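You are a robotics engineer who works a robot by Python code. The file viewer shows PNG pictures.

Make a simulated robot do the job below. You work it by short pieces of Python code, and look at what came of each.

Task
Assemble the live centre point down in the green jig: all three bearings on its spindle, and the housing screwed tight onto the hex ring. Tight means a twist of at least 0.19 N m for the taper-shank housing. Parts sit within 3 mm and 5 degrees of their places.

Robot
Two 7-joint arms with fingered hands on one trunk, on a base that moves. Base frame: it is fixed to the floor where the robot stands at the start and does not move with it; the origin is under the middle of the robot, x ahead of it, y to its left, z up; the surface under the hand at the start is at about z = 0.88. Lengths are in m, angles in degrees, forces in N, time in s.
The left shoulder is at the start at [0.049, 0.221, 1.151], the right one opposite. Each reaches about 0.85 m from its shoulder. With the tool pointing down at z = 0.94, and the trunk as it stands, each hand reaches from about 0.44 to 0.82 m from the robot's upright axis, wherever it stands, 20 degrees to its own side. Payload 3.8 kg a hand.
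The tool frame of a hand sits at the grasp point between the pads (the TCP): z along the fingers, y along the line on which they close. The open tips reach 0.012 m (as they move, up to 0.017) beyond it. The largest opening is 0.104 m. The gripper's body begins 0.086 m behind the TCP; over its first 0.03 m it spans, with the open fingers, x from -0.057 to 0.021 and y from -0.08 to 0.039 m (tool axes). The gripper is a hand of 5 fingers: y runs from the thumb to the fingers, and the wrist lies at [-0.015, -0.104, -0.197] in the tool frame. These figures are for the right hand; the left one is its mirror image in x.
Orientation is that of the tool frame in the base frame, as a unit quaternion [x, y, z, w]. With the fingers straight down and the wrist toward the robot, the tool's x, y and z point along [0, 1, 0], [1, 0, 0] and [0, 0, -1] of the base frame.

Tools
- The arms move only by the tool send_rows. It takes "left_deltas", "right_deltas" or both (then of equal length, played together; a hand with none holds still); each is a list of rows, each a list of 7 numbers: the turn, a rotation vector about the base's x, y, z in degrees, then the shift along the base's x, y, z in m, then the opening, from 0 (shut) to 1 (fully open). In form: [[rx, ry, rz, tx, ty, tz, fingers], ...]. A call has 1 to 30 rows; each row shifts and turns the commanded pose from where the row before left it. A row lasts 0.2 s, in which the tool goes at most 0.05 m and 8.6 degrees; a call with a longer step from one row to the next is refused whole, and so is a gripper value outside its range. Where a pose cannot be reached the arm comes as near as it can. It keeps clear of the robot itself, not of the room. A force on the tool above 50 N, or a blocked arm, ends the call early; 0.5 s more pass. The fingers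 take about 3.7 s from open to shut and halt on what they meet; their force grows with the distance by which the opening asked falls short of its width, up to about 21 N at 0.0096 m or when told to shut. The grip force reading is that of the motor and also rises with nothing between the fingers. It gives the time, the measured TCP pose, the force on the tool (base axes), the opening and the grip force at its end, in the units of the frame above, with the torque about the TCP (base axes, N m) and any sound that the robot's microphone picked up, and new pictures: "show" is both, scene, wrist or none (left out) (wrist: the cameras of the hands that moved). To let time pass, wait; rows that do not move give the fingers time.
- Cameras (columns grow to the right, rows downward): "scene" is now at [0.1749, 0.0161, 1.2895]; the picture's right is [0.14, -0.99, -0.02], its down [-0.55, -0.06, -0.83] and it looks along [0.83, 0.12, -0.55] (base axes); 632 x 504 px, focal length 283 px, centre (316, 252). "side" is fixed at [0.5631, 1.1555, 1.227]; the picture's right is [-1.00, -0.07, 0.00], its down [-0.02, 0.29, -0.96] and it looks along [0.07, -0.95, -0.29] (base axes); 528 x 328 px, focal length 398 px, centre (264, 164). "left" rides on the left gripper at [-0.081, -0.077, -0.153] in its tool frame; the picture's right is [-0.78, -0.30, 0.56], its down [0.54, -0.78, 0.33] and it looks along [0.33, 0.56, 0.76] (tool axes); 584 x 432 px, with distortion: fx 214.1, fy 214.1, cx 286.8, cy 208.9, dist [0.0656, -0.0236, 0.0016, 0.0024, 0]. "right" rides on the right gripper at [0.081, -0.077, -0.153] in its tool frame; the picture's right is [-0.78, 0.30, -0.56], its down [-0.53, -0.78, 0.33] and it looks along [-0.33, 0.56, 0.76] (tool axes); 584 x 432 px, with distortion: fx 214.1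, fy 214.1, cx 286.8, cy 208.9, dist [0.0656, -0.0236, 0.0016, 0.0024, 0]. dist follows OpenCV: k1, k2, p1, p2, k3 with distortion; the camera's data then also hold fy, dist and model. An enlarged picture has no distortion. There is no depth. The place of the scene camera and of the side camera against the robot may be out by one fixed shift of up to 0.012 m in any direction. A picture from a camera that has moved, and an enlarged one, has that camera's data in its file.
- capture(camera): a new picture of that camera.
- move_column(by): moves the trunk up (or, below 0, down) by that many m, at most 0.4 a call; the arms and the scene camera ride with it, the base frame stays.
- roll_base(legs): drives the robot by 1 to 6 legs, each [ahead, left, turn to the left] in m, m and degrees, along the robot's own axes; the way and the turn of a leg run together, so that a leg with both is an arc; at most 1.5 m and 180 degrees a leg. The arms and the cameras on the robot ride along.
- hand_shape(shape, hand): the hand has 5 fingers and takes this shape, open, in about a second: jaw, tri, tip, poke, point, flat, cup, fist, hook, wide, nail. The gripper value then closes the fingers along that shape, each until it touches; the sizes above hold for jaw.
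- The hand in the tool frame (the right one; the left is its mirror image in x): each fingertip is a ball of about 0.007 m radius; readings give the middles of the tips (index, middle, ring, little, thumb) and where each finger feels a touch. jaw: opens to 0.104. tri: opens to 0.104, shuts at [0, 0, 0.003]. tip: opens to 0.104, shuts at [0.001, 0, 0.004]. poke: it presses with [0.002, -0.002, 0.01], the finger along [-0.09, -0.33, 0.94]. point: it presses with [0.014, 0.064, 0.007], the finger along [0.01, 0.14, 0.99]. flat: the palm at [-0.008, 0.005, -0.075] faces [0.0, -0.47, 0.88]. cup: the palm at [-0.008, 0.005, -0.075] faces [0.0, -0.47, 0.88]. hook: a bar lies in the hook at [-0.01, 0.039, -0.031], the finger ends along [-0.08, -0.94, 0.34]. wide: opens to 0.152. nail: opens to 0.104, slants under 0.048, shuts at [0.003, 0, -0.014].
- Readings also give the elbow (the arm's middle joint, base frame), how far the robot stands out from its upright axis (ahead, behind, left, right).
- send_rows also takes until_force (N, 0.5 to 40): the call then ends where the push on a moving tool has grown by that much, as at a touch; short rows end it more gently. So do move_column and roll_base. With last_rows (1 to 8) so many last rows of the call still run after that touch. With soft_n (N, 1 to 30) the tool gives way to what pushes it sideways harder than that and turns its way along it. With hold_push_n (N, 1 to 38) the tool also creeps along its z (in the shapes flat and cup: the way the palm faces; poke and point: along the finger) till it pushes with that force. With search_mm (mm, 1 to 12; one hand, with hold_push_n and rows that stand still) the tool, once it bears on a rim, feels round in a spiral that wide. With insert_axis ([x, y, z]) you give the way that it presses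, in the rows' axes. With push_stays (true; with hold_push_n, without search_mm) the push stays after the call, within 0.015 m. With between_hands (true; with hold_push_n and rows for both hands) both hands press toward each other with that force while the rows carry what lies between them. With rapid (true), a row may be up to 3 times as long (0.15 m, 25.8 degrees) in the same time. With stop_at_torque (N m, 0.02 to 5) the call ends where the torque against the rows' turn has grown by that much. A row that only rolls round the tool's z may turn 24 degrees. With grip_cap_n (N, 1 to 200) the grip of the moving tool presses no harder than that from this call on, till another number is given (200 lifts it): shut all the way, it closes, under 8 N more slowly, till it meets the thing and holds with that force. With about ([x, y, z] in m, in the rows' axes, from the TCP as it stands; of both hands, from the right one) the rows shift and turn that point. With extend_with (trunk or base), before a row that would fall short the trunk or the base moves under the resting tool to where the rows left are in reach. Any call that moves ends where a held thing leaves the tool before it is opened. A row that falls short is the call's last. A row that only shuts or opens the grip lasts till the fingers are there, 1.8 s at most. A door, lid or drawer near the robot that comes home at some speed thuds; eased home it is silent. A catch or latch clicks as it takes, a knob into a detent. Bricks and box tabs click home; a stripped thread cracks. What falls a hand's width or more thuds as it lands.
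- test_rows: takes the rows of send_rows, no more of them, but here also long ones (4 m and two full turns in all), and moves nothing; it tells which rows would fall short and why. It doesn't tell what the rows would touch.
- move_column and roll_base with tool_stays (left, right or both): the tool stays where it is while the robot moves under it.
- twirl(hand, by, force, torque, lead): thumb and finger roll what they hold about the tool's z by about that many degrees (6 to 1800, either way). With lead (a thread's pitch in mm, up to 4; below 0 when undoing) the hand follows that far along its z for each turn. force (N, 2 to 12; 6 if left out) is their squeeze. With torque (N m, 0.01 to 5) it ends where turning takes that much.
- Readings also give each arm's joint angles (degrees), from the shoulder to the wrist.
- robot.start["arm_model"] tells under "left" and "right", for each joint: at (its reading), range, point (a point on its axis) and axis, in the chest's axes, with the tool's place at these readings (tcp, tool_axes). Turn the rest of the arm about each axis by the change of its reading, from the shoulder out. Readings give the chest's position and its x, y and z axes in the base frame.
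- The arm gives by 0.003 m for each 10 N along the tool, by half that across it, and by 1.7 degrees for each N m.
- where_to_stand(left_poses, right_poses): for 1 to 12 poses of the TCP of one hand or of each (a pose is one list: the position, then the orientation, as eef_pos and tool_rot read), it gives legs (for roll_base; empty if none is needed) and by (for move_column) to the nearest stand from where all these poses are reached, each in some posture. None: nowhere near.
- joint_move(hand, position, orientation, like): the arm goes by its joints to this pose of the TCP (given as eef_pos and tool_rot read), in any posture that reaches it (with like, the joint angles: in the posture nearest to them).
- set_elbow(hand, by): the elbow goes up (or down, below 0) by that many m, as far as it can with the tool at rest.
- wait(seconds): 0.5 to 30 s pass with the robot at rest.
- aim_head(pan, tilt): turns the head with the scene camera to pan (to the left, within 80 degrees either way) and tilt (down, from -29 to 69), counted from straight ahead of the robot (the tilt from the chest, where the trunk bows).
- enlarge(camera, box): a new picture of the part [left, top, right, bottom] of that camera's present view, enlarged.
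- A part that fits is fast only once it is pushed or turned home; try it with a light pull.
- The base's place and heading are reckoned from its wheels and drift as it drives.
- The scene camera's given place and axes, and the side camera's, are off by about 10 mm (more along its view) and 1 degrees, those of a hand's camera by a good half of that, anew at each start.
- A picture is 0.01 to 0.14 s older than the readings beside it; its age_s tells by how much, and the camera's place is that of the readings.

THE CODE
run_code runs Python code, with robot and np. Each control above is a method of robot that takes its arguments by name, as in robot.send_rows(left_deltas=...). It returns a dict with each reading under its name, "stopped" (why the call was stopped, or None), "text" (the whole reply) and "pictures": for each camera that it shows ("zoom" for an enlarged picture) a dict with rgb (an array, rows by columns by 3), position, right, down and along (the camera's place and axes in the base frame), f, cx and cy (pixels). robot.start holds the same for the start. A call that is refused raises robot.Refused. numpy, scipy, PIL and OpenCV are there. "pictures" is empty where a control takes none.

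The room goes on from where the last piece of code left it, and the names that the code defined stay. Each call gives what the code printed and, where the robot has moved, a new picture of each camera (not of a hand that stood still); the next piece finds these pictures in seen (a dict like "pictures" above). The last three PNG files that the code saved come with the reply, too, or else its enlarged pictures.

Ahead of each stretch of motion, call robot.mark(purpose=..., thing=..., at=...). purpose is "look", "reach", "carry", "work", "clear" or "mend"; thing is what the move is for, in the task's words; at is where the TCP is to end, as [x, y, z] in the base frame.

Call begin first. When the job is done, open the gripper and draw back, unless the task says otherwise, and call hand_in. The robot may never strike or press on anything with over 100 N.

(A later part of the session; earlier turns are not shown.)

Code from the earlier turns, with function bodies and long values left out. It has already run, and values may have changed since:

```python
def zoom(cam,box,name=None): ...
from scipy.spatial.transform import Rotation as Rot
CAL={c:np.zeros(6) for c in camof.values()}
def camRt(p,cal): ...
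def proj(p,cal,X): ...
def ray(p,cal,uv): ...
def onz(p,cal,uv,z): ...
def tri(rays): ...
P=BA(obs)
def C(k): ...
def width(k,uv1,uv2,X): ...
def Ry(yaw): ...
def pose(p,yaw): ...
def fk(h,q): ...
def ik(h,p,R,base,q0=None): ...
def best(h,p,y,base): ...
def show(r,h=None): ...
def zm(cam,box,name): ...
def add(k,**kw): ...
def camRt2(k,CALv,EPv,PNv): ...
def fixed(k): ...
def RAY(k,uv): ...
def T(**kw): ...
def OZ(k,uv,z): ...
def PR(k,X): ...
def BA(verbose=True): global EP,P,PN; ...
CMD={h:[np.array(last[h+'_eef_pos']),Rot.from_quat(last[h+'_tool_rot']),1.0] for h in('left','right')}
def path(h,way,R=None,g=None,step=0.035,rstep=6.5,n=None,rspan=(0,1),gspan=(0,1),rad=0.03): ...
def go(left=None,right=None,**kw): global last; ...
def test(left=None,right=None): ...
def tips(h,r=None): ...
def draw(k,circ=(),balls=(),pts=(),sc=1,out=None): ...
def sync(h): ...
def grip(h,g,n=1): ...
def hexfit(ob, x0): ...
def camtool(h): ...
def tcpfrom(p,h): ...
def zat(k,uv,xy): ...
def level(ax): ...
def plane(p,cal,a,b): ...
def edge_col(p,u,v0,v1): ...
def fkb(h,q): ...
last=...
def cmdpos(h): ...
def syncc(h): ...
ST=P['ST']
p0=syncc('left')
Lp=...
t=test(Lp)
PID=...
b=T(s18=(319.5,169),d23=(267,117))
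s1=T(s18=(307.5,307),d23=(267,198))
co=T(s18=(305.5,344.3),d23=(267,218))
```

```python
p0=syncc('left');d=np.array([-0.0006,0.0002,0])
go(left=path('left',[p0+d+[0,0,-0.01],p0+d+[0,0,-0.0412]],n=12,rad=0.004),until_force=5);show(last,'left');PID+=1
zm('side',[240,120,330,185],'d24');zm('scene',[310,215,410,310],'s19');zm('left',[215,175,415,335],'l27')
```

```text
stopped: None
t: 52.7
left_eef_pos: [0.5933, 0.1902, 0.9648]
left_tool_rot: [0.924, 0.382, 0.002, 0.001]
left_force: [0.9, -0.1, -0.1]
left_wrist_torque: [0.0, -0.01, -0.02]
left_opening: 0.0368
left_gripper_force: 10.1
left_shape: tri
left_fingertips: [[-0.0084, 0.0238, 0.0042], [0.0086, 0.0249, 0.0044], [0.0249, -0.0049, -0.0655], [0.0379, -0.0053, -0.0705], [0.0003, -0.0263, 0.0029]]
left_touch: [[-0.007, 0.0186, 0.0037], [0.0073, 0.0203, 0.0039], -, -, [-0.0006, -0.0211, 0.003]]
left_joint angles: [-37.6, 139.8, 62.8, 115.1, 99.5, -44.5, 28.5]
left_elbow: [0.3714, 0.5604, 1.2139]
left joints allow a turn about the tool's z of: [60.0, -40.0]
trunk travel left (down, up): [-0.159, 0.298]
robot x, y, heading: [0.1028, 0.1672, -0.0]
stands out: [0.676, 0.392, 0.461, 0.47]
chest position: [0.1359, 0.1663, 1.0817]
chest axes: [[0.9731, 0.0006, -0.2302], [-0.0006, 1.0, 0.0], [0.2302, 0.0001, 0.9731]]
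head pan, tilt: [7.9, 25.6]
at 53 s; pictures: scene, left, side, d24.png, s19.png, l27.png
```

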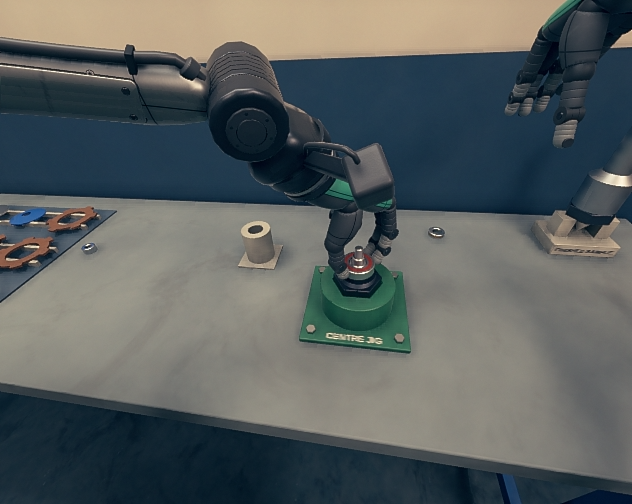

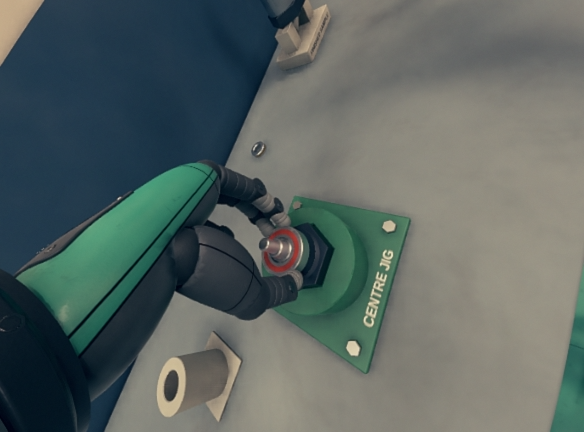

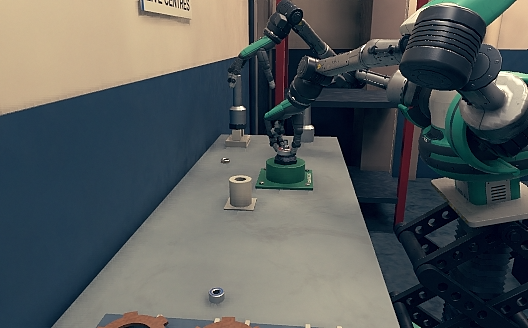

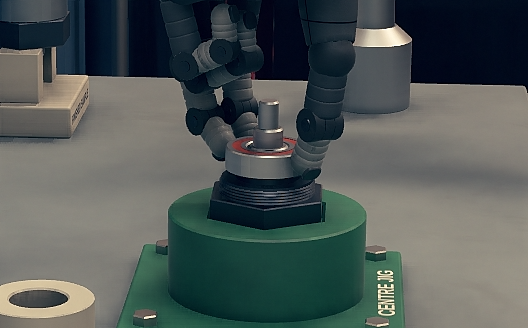

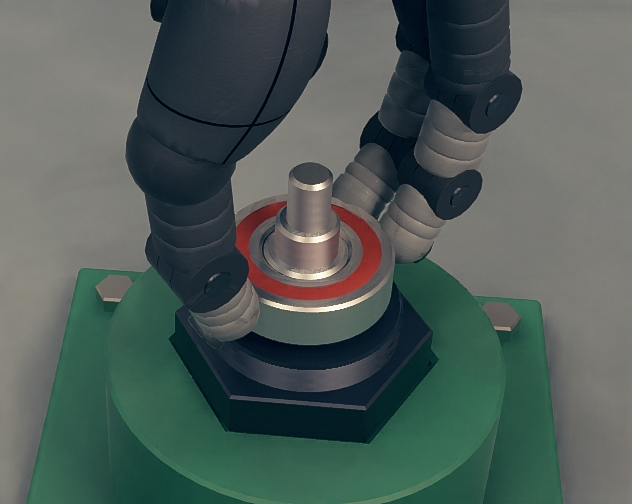

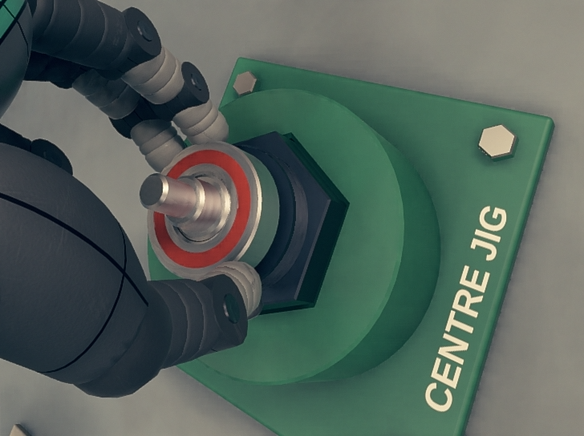

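```python
p0=syncc('left')
robot.mark(purpose='work',thing='large (red) bearing',at=[float(p0[0]),float(p0[1]),0.963])
go(left=path('left',[p0+[0,0,-0.002]],n=2),until_force=4);print(last['stopped'],last['left_eef_pos'],last['left_force'])
robot.mark(purpose='clear',thing='large (red) bearing',at=[float(p0[0]),float(p0[1]),1.03])
go(left=grip('left',0.5));print(last['left_opening'],last.get('left_touch'))
th=P['thr'];bl=P['blue']
robot.mark(purpose='reach',thing='thrust (yellow) bearing',at=[float(th[0]),float(th[1]),0.891])
last=robot.hand_shape(shape='tri',hand='right')
p0=syncc('left');q0=syncc('right');print(q0,last['right_tool_rot'])
for yl,yr in((-30,15),(-15,5)):
    Lp=path('left',[[p0[0],p0[1],1.04],[bl[0],bl[1],0.99],[bl[0],bl[1],0.888]],Ry(yl),g=0.36,gspan=(0.2,1),rspan=(0.1,0.9))
    Rp=path('right',[[th[0],th[1],0.97],[th[0],th[1],0.888]],Ry(yr),g=0.41,n=len(Lp[0]))
    test(Lp,Rp)
for yr in(20,35):
    test(right=path('right',[[th[0],th[1],0.97],[th[0],th[1],0.89],[th[0],th[1],1.0],[0.594,0.19,1.02],[0.594,0.19,0.97]],Ry(yr),g=0.41))
```

```text
None [0.5934, 0.1901, 0.9643] [0.4, -0.6, 3.7]
0.0511 None
[ 0.6988 -0.0015  1.1013] [0.71, 0.704, -0.001, 0.0]
every row is in reach
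left fingertips at the last pose, as now bent (base frame): [[0.7, 0.665, 0.885], [0.709, 0.68, 0.885], [0.683, 0.715, 0.944], [0.687, 0.726, 0.951], [0.647, 0.707, 0.886]]
right fingertips at the last pose, as now bent (base frame): [[0.829, 0.069, 0.885], [0.834, 0.053, 0.884], [0.774, 0.021, 0.937], [0.776, 0.009, 0.944], [0.718, 0.032, 0.886]]
every row is in reach
left fingertips at the last pose, as now bent (base frame): [[0.706, 0.672, 0.885], [0.71, 0.689, 0.885], [0.676, 0.716, 0.944], [0.677, 0.728, 0.951], [0.643, 0.698, 0.886]]
right fingertips at the last pose, as now bent (base frame): [[0.832, 0.06, 0.885], [0.834, 0.043, 0.884], [0.77, 0.021, 0.937], [0.769, 0.009, 0.944], [0.716, 0.042, 0.886]]
every row is in reach
right fingertips at the last pose, as now bent (base frame): [[0.647, 0.217, 0.967], [0.653, 0.201, 0.966], [0.597, 0.164, 1.019], [0.599, 0.152, 1.026], [0.539, 0.17, 0.968]]
every row is in reach
right fingertips at the last pose, as now bent (base frame): [[0.638, 0.23, 0.967], [0.648, 0.216, 0.966], [0.603, 0.165, 1.019], [0.608, 0.154, 1.026], [0.546, 0.156, 0.968]]
at 57 s; pictures: scene, left, side
```

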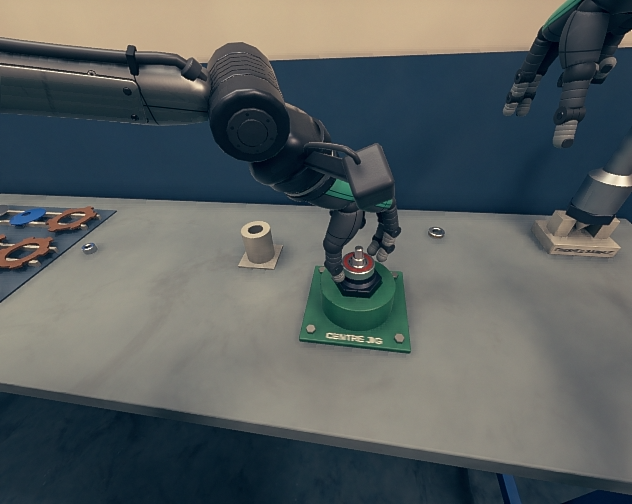

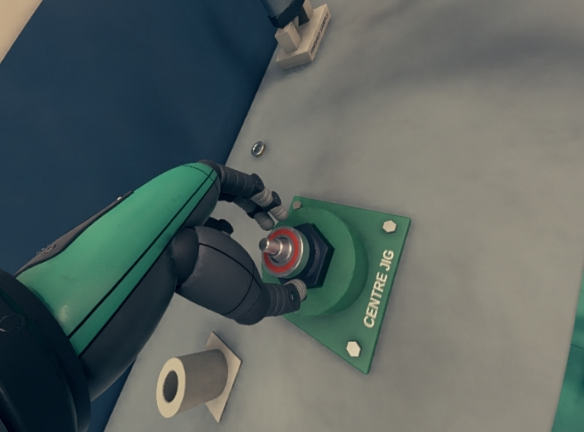

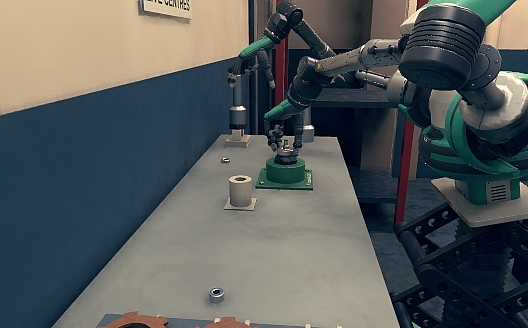

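```python
Lp=path('left',[[p0[0],p0[1],1.04],[bl[0],bl[1]-0.005,1.04]],Ry(-30),g=0.36,gspan=(0.2,1),rspan=(0.12,0.9),step=0.038)
Rp=path('right',[[th[0],th[1],0.98],[th[0],th[1],0.915]],Ry(15),g=0.41,n=len(Lp[0]))
go(Lp,Rp);show(last);PID+=1
zm('side',[200,115,320,190],'d25');zm('scene',[325,180,485,300],'s20');zm('right',[205,175,365,325],'r9')
```

```text
stopped: None
t: 60.5
left_eef_pos: [0.6757, 0.6829, 1.039]
left_tool_rot: [0.868, 0.497, -0.003, 0.001]
left_force: [-0.1, 0.4, 0.6]
left_wrist_torque: [-0.05, 0.03, -0.03]
left_opening: 0.0365
left_gripper_force: 0.0
left_shape: tri
left_fingertips: [[-0.0091, 0.0262, 0.0035], [0.0082, 0.0258, 0.0044], [0.0243, -0.0065, -0.0552], [0.0367, -0.0078, -0.0609], [-0.0004, -0.0275, 0.003]]
left_joint angles: [-37.2, 113.5, 61.2, 55.9, 123.3, -77.8, -43.2]
left_elbow: [0.2929, 0.6492, 1.1491]
right_eef_pos: [0.7771, 0.0474, 0.9141]
right_tool_rot: [0.609, 0.793, -0.001, -0.001]
right_force: [1.1, 0.3, 0.6]
right_wrist_torque: [-0.02, 0.02, 0.01]
right_opening: 0.0439
right_gripper_force: 0.0
right_shape: tri
right_fingertips: [[0.0082, 0.0292, 0.0046], [-0.0098, 0.0279, 0.0045], [-0.0247, -0.0072, -0.0546], [-0.0374, -0.0081, -0.0617], [-0.0003, -0.0295, 0.0032]]
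right_joint angles: [96.7, 35.3, -73.3, 81.3, -116.0, 69.8, -148.9]
right_elbow: [0.4264, -0.1993, 1.0497]
left joints allow a turn about the tool's z of: [20.0, -150.0]
right joints allow a turn about the tool's z of: [100.0, -10.0]
trunk travel left (down, up): [-0.158, 0.298]
robot x, y, heading: [0.1028, 0.1672, -0.0]
stands out: [0.744, 0.392, 0.636, 0.442]
chest position: [0.1368, 0.168, 1.0793]
chest axes: [[0.9728, 0.0005, -0.2315], [-0.0006, 1.0, -0.0001], [0.2315, 0.0002, 0.9728]]
head pan, tilt: [7.9, 25.6]
at 60 s; pictures: scene, right, left, side, d25.png, s20.png, r9.png
```

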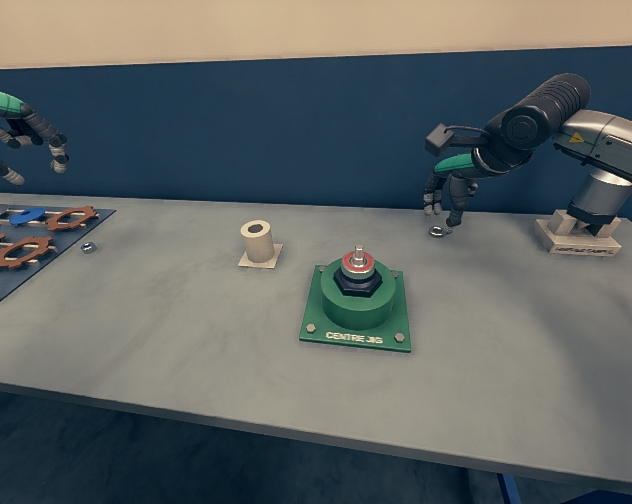

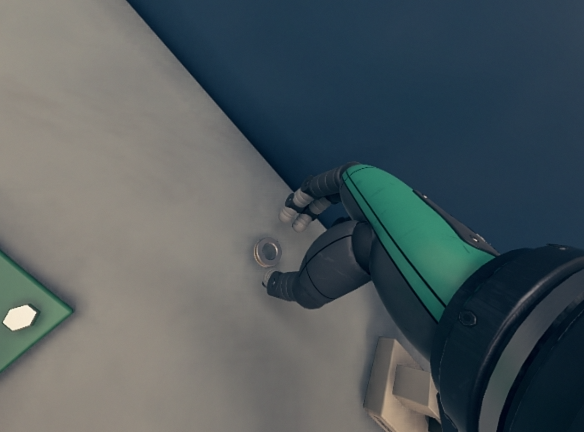

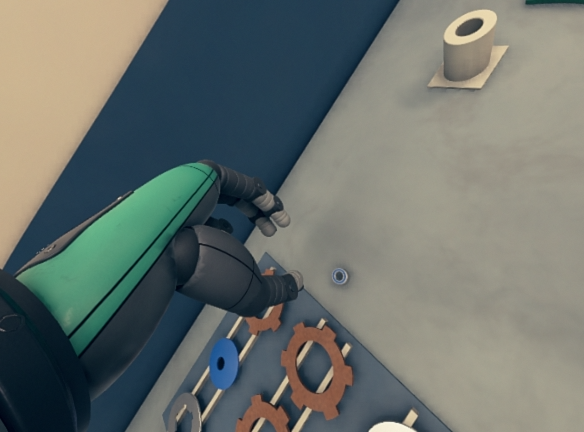

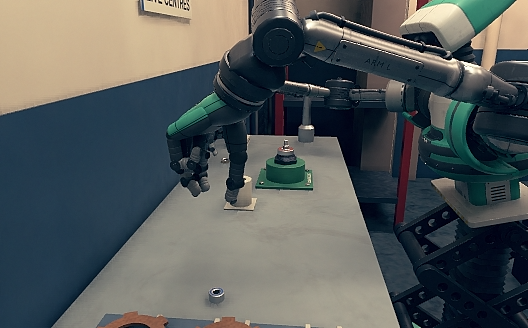

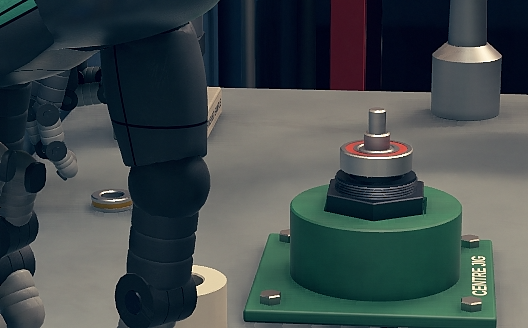

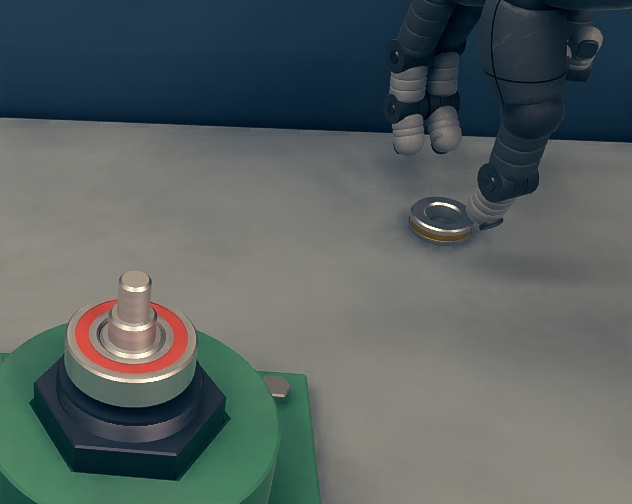

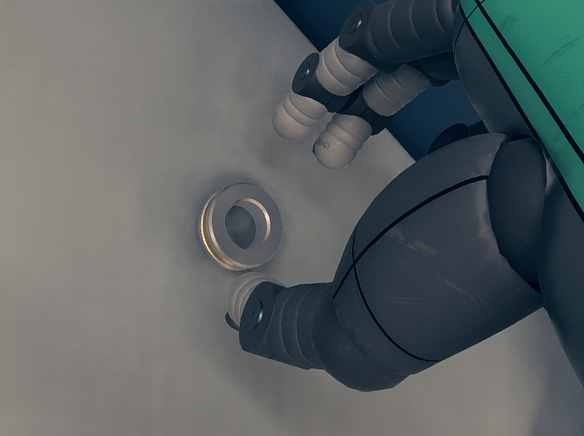

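```python
add('r9',thr=(247,223.5));add('s20',thr=(441,213),ST=(135,279));BA(False);th=P['thr']
print(th,OZ('r9',(247,223.5),th[2]),CAL['right'],P['ST'])
tp=tips('right');print(tp[[0,1,4]]);print(T(r9=(294,119),s20=(407,139),d25=(66,167)),T(r9=(334,148),s20=(446,137)),T(r9=(254,306),s20=(485,208)))
print(cmdpos('right'))
draw('r9',balls=tp[[0,1,4]],circ=[(th,0.0135)],out='o1');draw('s20',balls=tp[[0,1,4]],circ=[(th,0.0135)],out='o2')
```

```text
[0.7748 0.0466 0.8903] [0.7748 0.0466 0.8903] [ 0.0041  0.004  -0.0049  0.0088 -0.0013 -0.0067] [0.5953 0.1894 0.987 ]
[[0.8032 0.0629 0.9094]
 [0.8066 0.0451 0.9095]
 [0.7487 0.0395 0.911 ]]
[0.8016 0.062  0.9131] [0.805  0.0444 0.913 ] [0.7458 0.0387 0.9143]
[0.7753 0.0471 0.9152]
at 60 s; pictures: scene, side, o1.png, o2.png
```

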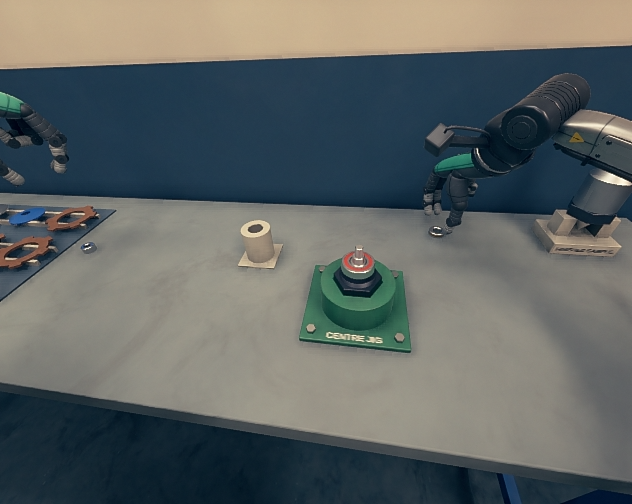

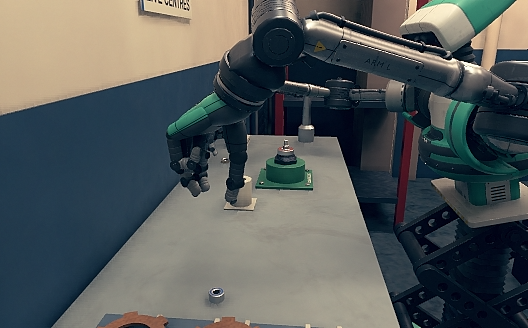

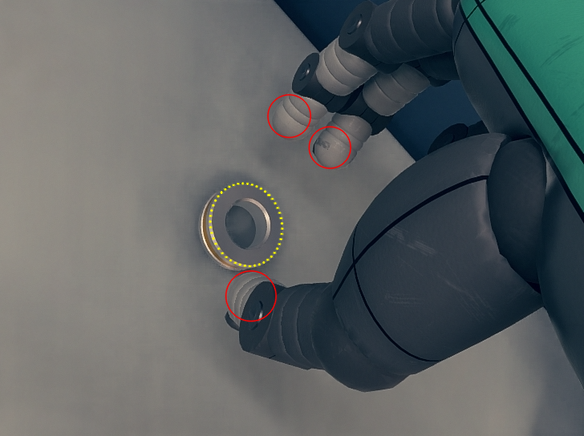

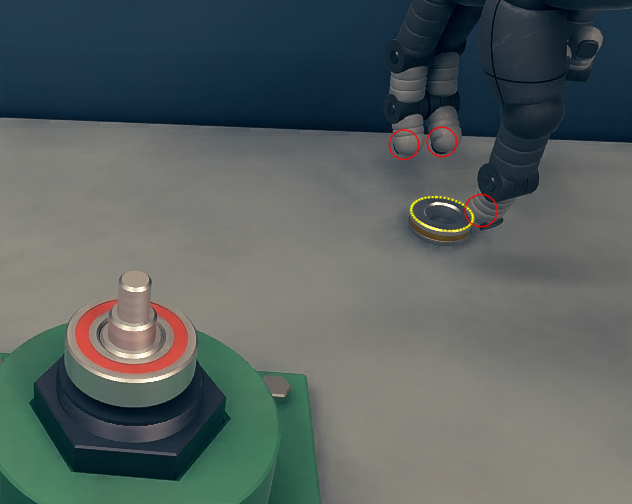

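```python
q0=syncc('right');d=np.array([0.001,0.0005,0])
go(right=path('right',[q0+d+[0,0,-0.008],q0+d+[0,0,-0.027]],n=10,rad=0.003),until_force=3);show(last,'right');PID+=1
zm('side',[190,130,278,185],'d26');zm('scene',[390,180,495,264],'s21');zm('right',[205,175,365,325],'r10')
```

```text
stopped: stopped in row 10 (right hand): the force on the tool changed by as much as was asked; the commanded pose now lies on the row's line, as far along as the tool got
t: 63.1
right_eef_pos: [0.7767, 0.047, 0.8921]
right_tool_rot: [0.609, 0.793, 0.0, 0.0]
right_force: [0.5, -0.2, 0.6]
right_wrist_torque: [0.01, -0.01, 0.01]
right_opening: 0.0441
right_gripper_force: 0.0
right_shape: tri
right_fingertips: [[0.0091, 0.0281, 0.004], [-0.0088, 0.0284, 0.0025], [-0.0247, -0.0072, -0.0546], [-0.0374, -0.0081, -0.0617], [-0.0003, -0.0295, 0.0032]]
right_touch: [[0.013, 0.0304, 0.0113], -, -, -, -]
right_joint angles: [94.6, 35.6, -74.3, 81.7, -117.5, 67.4, -148.1]
right_elbow: [0.4277, -0.2007, 1.04]
right joints allow a turn about the tool's z of: [100.0, -10.0]
trunk travel left (down, up): [-0.158, 0.299]
robot x, y, heading: [0.1028, 0.1672, -0.0]
stands out: [0.744, 0.392, 0.636, 0.443]
chest position: [0.1367, 0.168, 1.0793]
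chest axes: [[0.9728, 0.0005, -0.2314], [-0.0005, 1.0, -0.0001], [0.2314, 0.0002, 0.9728]]
head pan, tilt: [7.9, 25.6]
stopped in row 10 (right hand): the force on the tool changed by as much as was asked; the commanded pose now lies on the row's line, as far along as the tool got
at 63 s; pictures: scene, right, side, d26.png, s21.png, r10.png
```

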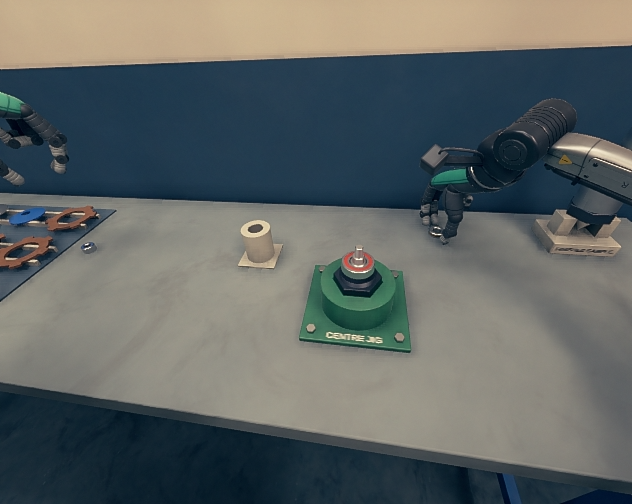

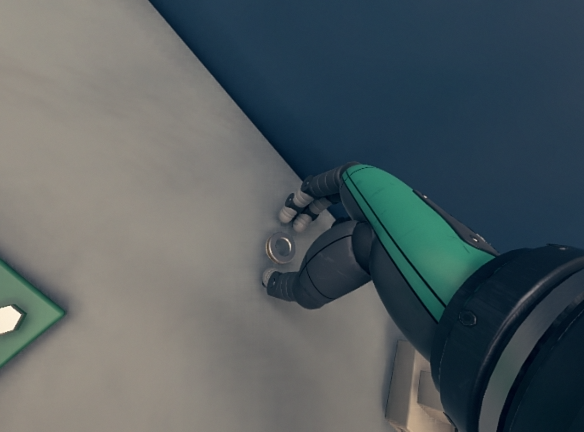

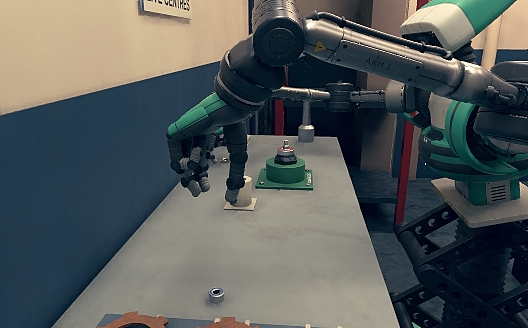

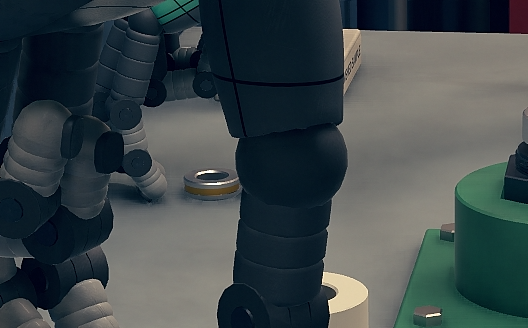

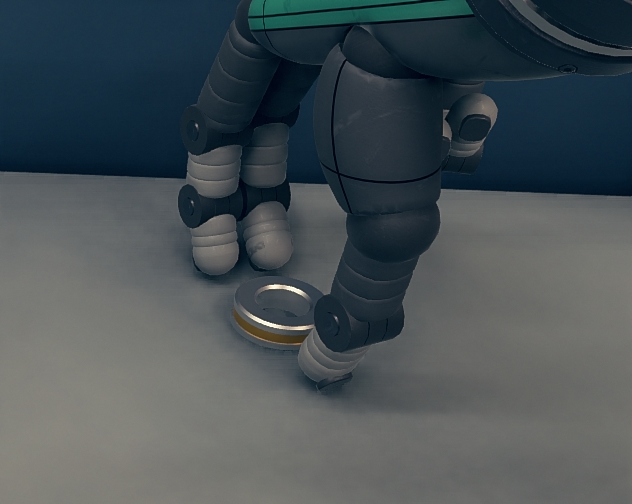

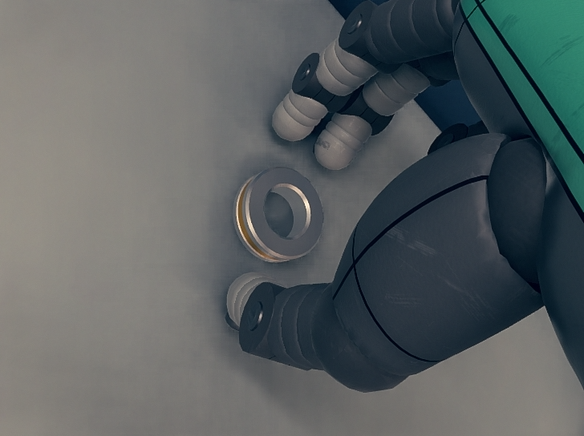

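```python
print(T(d26=(152,186),s21=(215,252),r10=(293,120)),T(s21=(269,246),r10=(335,149)),T(s21=(323,358),r10=(254,303)),T(d26=(211,177),s21=(280,302),r10=(287,211)))
go(right=grip('right',0),grip_cap_n=6,hold_push_n=3);show(last,'right');PID+=1
zm('side',[190,130,278,185],'d27');zm('scene',[390,180,495,264],'s22');zm('right',[230,195,340,305],'r11')
```

```text
[0.8015 0.0621 0.8893] [0.8072 0.0443 0.8885] [0.7477 0.0391 0.8892] [0.7752 0.0465 0.8897]
stopped: None
t: 65.0
right_eef_pos: [0.7764, 0.0471, 0.8931]
right_tool_rot: [0.609, 0.793, 0.0, 0.0]
right_force: [-0.4, 0.3, 3.4]
right_wrist_torque: [0.01, -0.02, -0.01]
right_opening: 0.0192
right_gripper_force: 6.6
right_shape: tri
right_fingertips: [[0.0094, 0.0162, 0.0055], [-0.0084, 0.0163, 0.0038], [-0.0251, -0.0082, -0.0602], [-0.0361, -0.0083, -0.0657], [0.0003, -0.0217, 0.0028]]
right_touch: [[0.0073, 0.0133, 0.0086], [-0.0061, 0.0122, 0.0035], -, -, [-0.0001, -0.0158, 0.0041]]
right_joint angles: [94.6, 35.7, -74.2, 81.7, -117.4, 67.4, -148.1]
right_elbow: [0.4269, -0.2002, 1.0407]
right joints allow a turn about the tool's z of: [100.0, -10.0]
trunk travel left (down, up): [-0.158, 0.299]
robot x, y, heading: [0.1028, 0.1672, -0.0]
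stands out: [0.735, 0.392, 0.636, 0.443]
chest position: [0.1364, 0.1681, 1.0794]
chest axes: [[0.9729, 0.0005, -0.2311], [-0.0005, 1.0, -0.0002], [0.2311, 0.0003, 0.9729]]
head pan, tilt: [7.9, 25.6]
at 65 s; pictures: scene, right, side, d27.png, s22.png, r11.png
```

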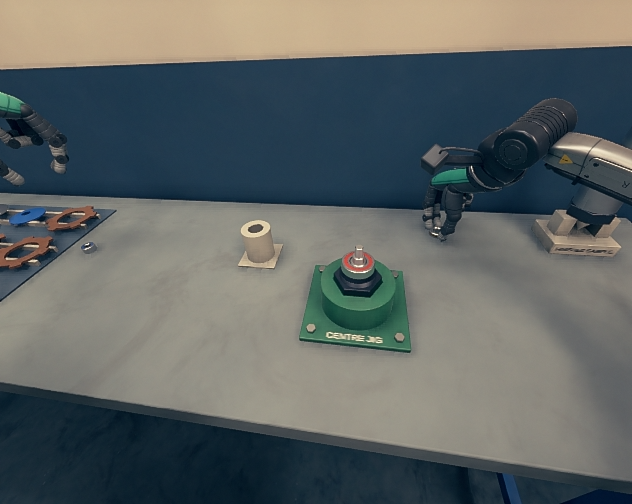

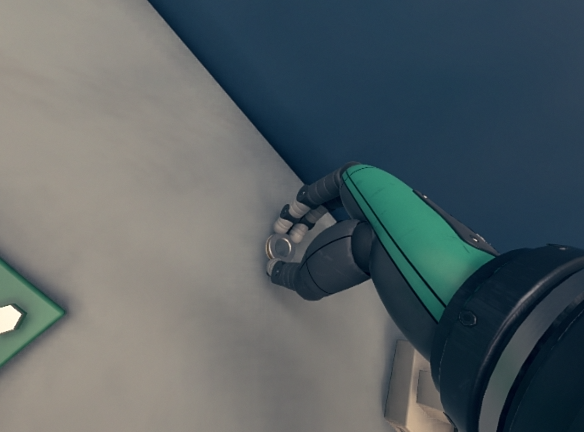

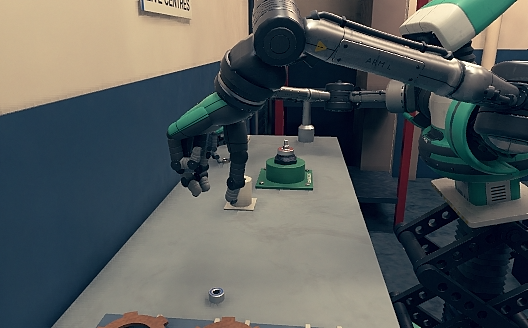

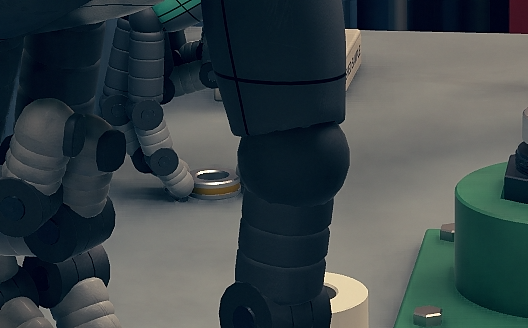

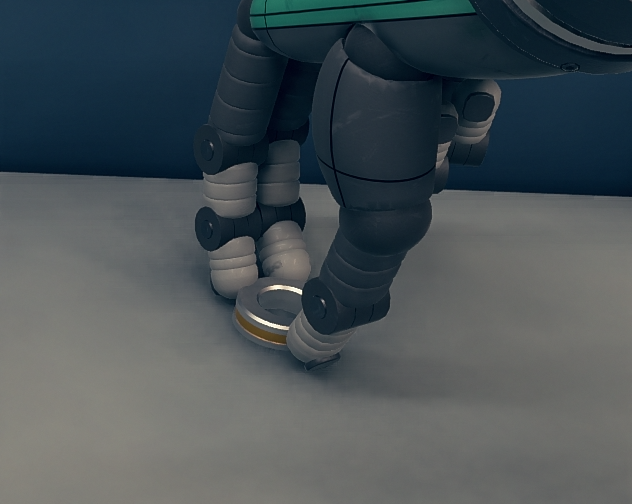

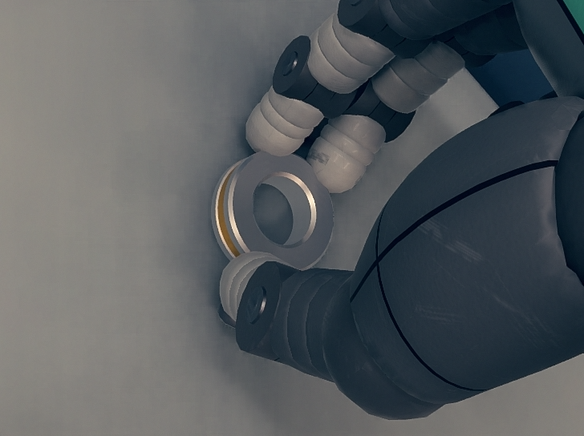

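```python
ST=P['ST']
robot.mark(purpose='carry',thing='thrust (yellow) bearing',at=[float(ST[0]),float(ST[1]),0.976])
q0=syncc('right');print(q0)
go(right=path('right',[q0+[0,0,0.016]],n=3));show(last,'right');PID+=1
zm('side',[190,125,278,180],'d28');zm('scene',[390,175,495,259],'s23');zm('right',[230,195,340,305],'r12')
```

```text
[0.7766 0.0463 0.891 ]
stopped: None
t: 66.2
right_eef_pos: [0.7761, 0.0461, 0.9066]
right_tool_rot: [0.609, 0.793, -0.001, 0.0]
right_force: [0.0, 0.4, 0.5]
right_wrist_torque: [0.02, -0.01, -0.03]
right_opening: 0.0192
right_gripper_force: 6.4
right_shape: tri
right_fingertips: [[0.0094, 0.0162, 0.0055], [-0.0084, 0.0163, 0.0038], [-0.0254, -0.0048, -0.0647], [-0.0375, -0.0058, -0.0706], [0.0005, -0.0209, 0.003]]
right_touch: [[0.0055, 0.0104, 0.0048], [-0.0062, 0.0108, 0.0032], -, -, [-0.0004, -0.0153, 0.0047]]
right_joint angles: [96.0, 35.4, -73.7, 81.5, -116.5, 69.0, -148.6]
right_elbow: [0.4256, -0.2008, 1.0481]
right joints allow a turn about the tool's z of: [100.0, -10.0]
trunk travel left (down, up): [-0.158, 0.299]
robot x, y, heading: [0.1028, 0.1672, -0.0]
stands out: [0.735, 0.392, 0.636, 0.442]
chest position: [0.1369, 0.168, 1.0793]
chest axes: [[0.9728, 0.0005, -0.2317], [-0.0005, 1.0, -0.0001], [0.2317, 0.0002, 0.9728]]
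head pan, tilt: [7.9, 25.6]
at 66 s; pictures: scene, right, side, d28.png, s23.png, r12.png
```

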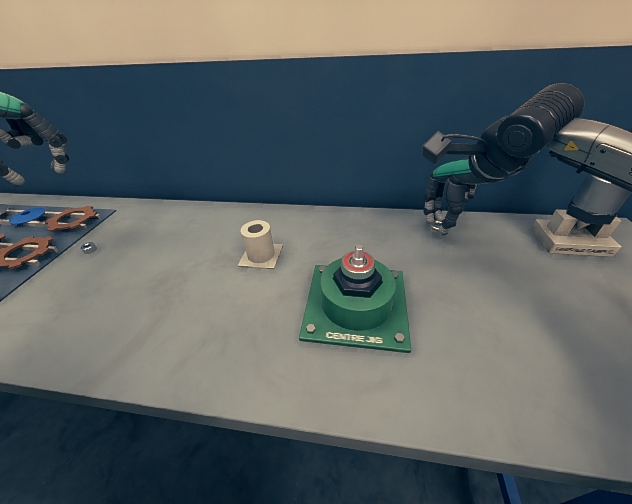

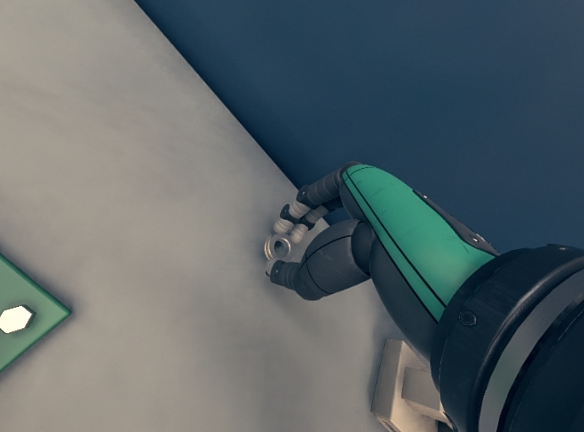

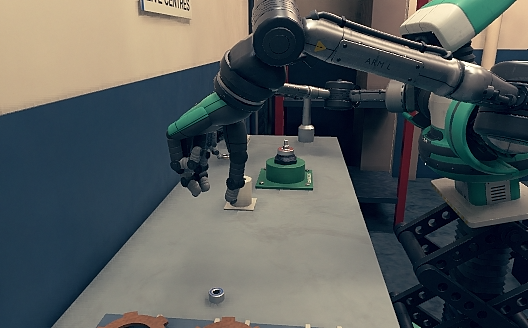

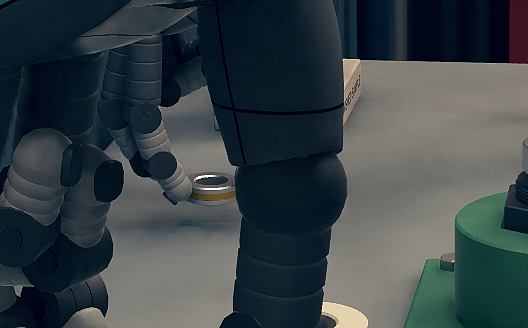

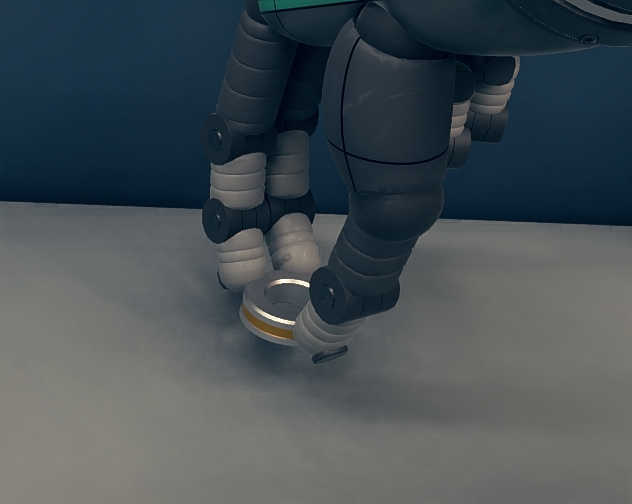

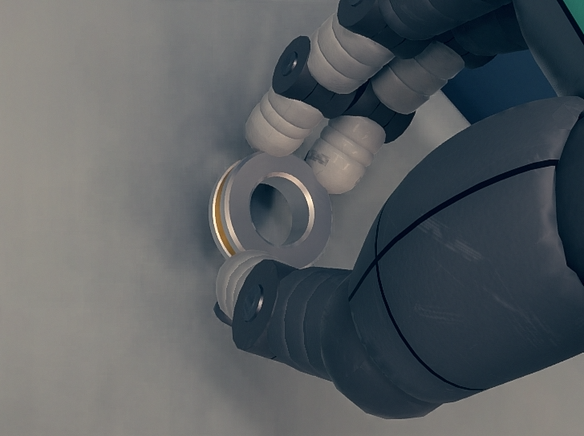

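```python
q0=syncc('right')
tg=[ST[0]+0.0015,ST[1]+0.001]
Rp=path('right',[q0+[0,0,0.04],[0.70,0.105,1.02],tg+[1.025],tg+[1.006]],Ry(33),step=0.024,rad=0.035,rspan=(0.1,0.9))
t=test(right=Rp);print(len(Rp[0]))
if 'every row is in reach' in t:
    go(right=Rp);show(last,'right');PID+=1
zm('side',[240,115,330,172],'d29');zm('scene',[310,205,410,295],'s24');zm('right',[215,190,345,310],'r13')
```

```text
every row is in reach
right fingertips at the last pose, as now bent (base frame): [[0.606, 0.207, 1.001], [0.615, 0.192, 1.002], [0.607, 0.167, 1.071], [0.612, 0.156, 1.076], [0.579, 0.18, 1.003]]
15
stopped: None
t: 69.5
right_eef_pos: [0.5968, 0.1897, 1.0053]
right_tool_rot: [0.478, 0.878, -0.002, 0.0]
right_force: [0.4, 0.5, 0.1]
right_wrist_torque: [-0.01, 0.0, 0.0]
right_opening: 0.0196
right_gripper_force: 5.5
right_shape: tri
right_fingertips: [[0.0092, 0.0147, 0.005], [-0.0084, 0.0163, 0.0038], [-0.0257, -0.0046, -0.0657], [-0.0372, -0.0044, -0.0701], [-0.0002, -0.0209, 0.0033]]
right_touch: [[0.0074, 0.0113, 0.0039], [-0.0056, 0.0109, 0.0041], -, -, [0.0002, -0.0148, 0.0053]]
right_joint angles: [104.8, 30.5, -69.2, 109.8, -107.9, 84.0, -135.1]
right_elbow: [0.444, -0.1756, 1.0903]
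right joints allow a turn about the tool's z of: [150.0, -30.0]
trunk travel left (down, up): [-0.158, 0.299]
robot x, y, heading: [0.1028, 0.1672, -0.0]
stands out: [0.639, 0.392, 0.636, 0.413]
chest position: [0.1369, 0.168, 1.0793]
chest axes: [[0.9728, 0.0005, -0.2317], [-0.0005, 1.0, -0.0001], [0.2317, 0.0002, 0.9728]]
head pan, tilt: [7.9, 25.6]
at 70 s; pictures: scene, right, side, d29.png, s24.png, r13.png
```

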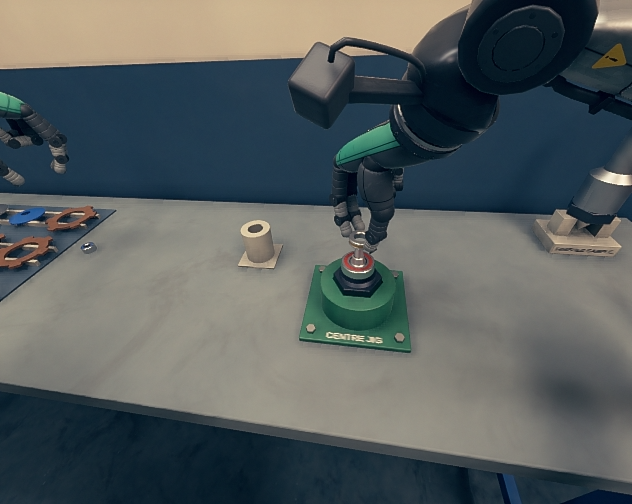

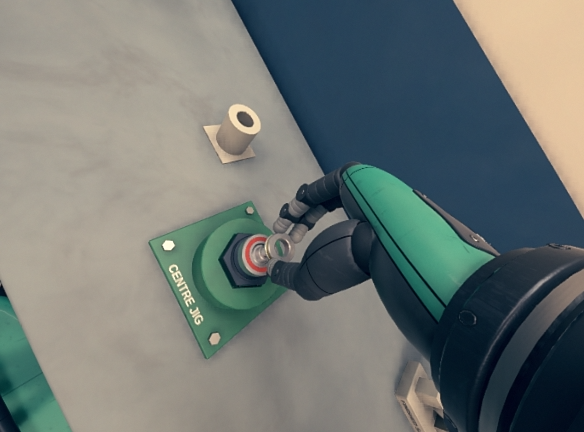

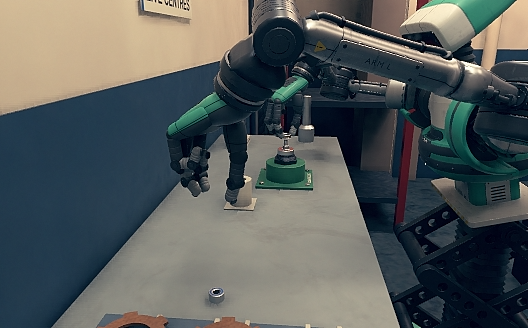

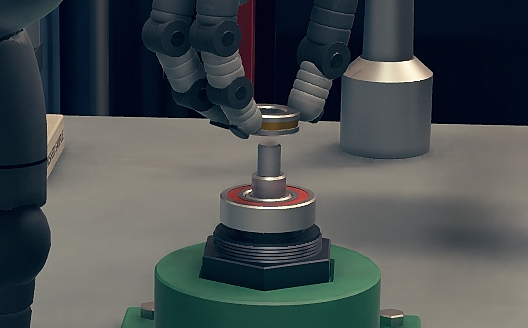

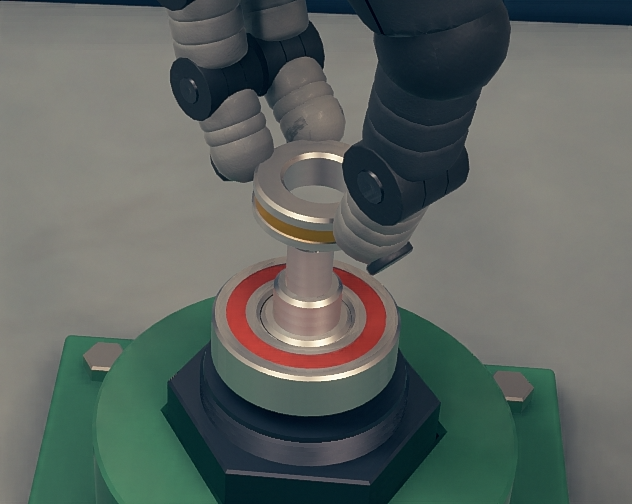

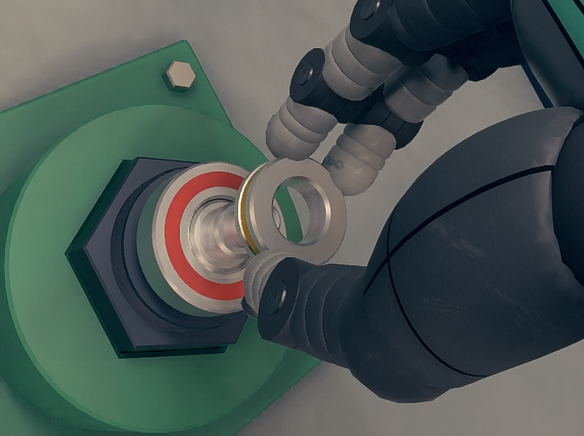

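```python
b=T(s24=(317.5,178),d29=(268,110));s2=T(s24=(308.5,285),d29=(269,176.5));rb=T(s24=(307,315),d29=(268,195.5))
print(b,T(s24=(317.5,178),d29=(268,110),r13=(301.5,210.5)),s2,rb,cmdpos('right'))
cs=[(b,0.0135),(b,0.008),(b-[0,0,.0085],0.014),(s2,0.0075),(rb,0.0175)]
draw('s24',circ=cs,sc=2,out='o1');draw('d29',circ=cs,sc=2,out='o2');draw('r13',circ=cs,sc=2,out='o3')
```

```text
[0.595  0.1892 1.002 ] [0.5956 0.1891 1.0022] [0.5943 0.1896 0.9727] [0.5944 0.1895 0.964 ] [0.5968 0.1905 1.0062]
at 70 s; pictures: scene, side, o1.png, o2.png, o3.png
```

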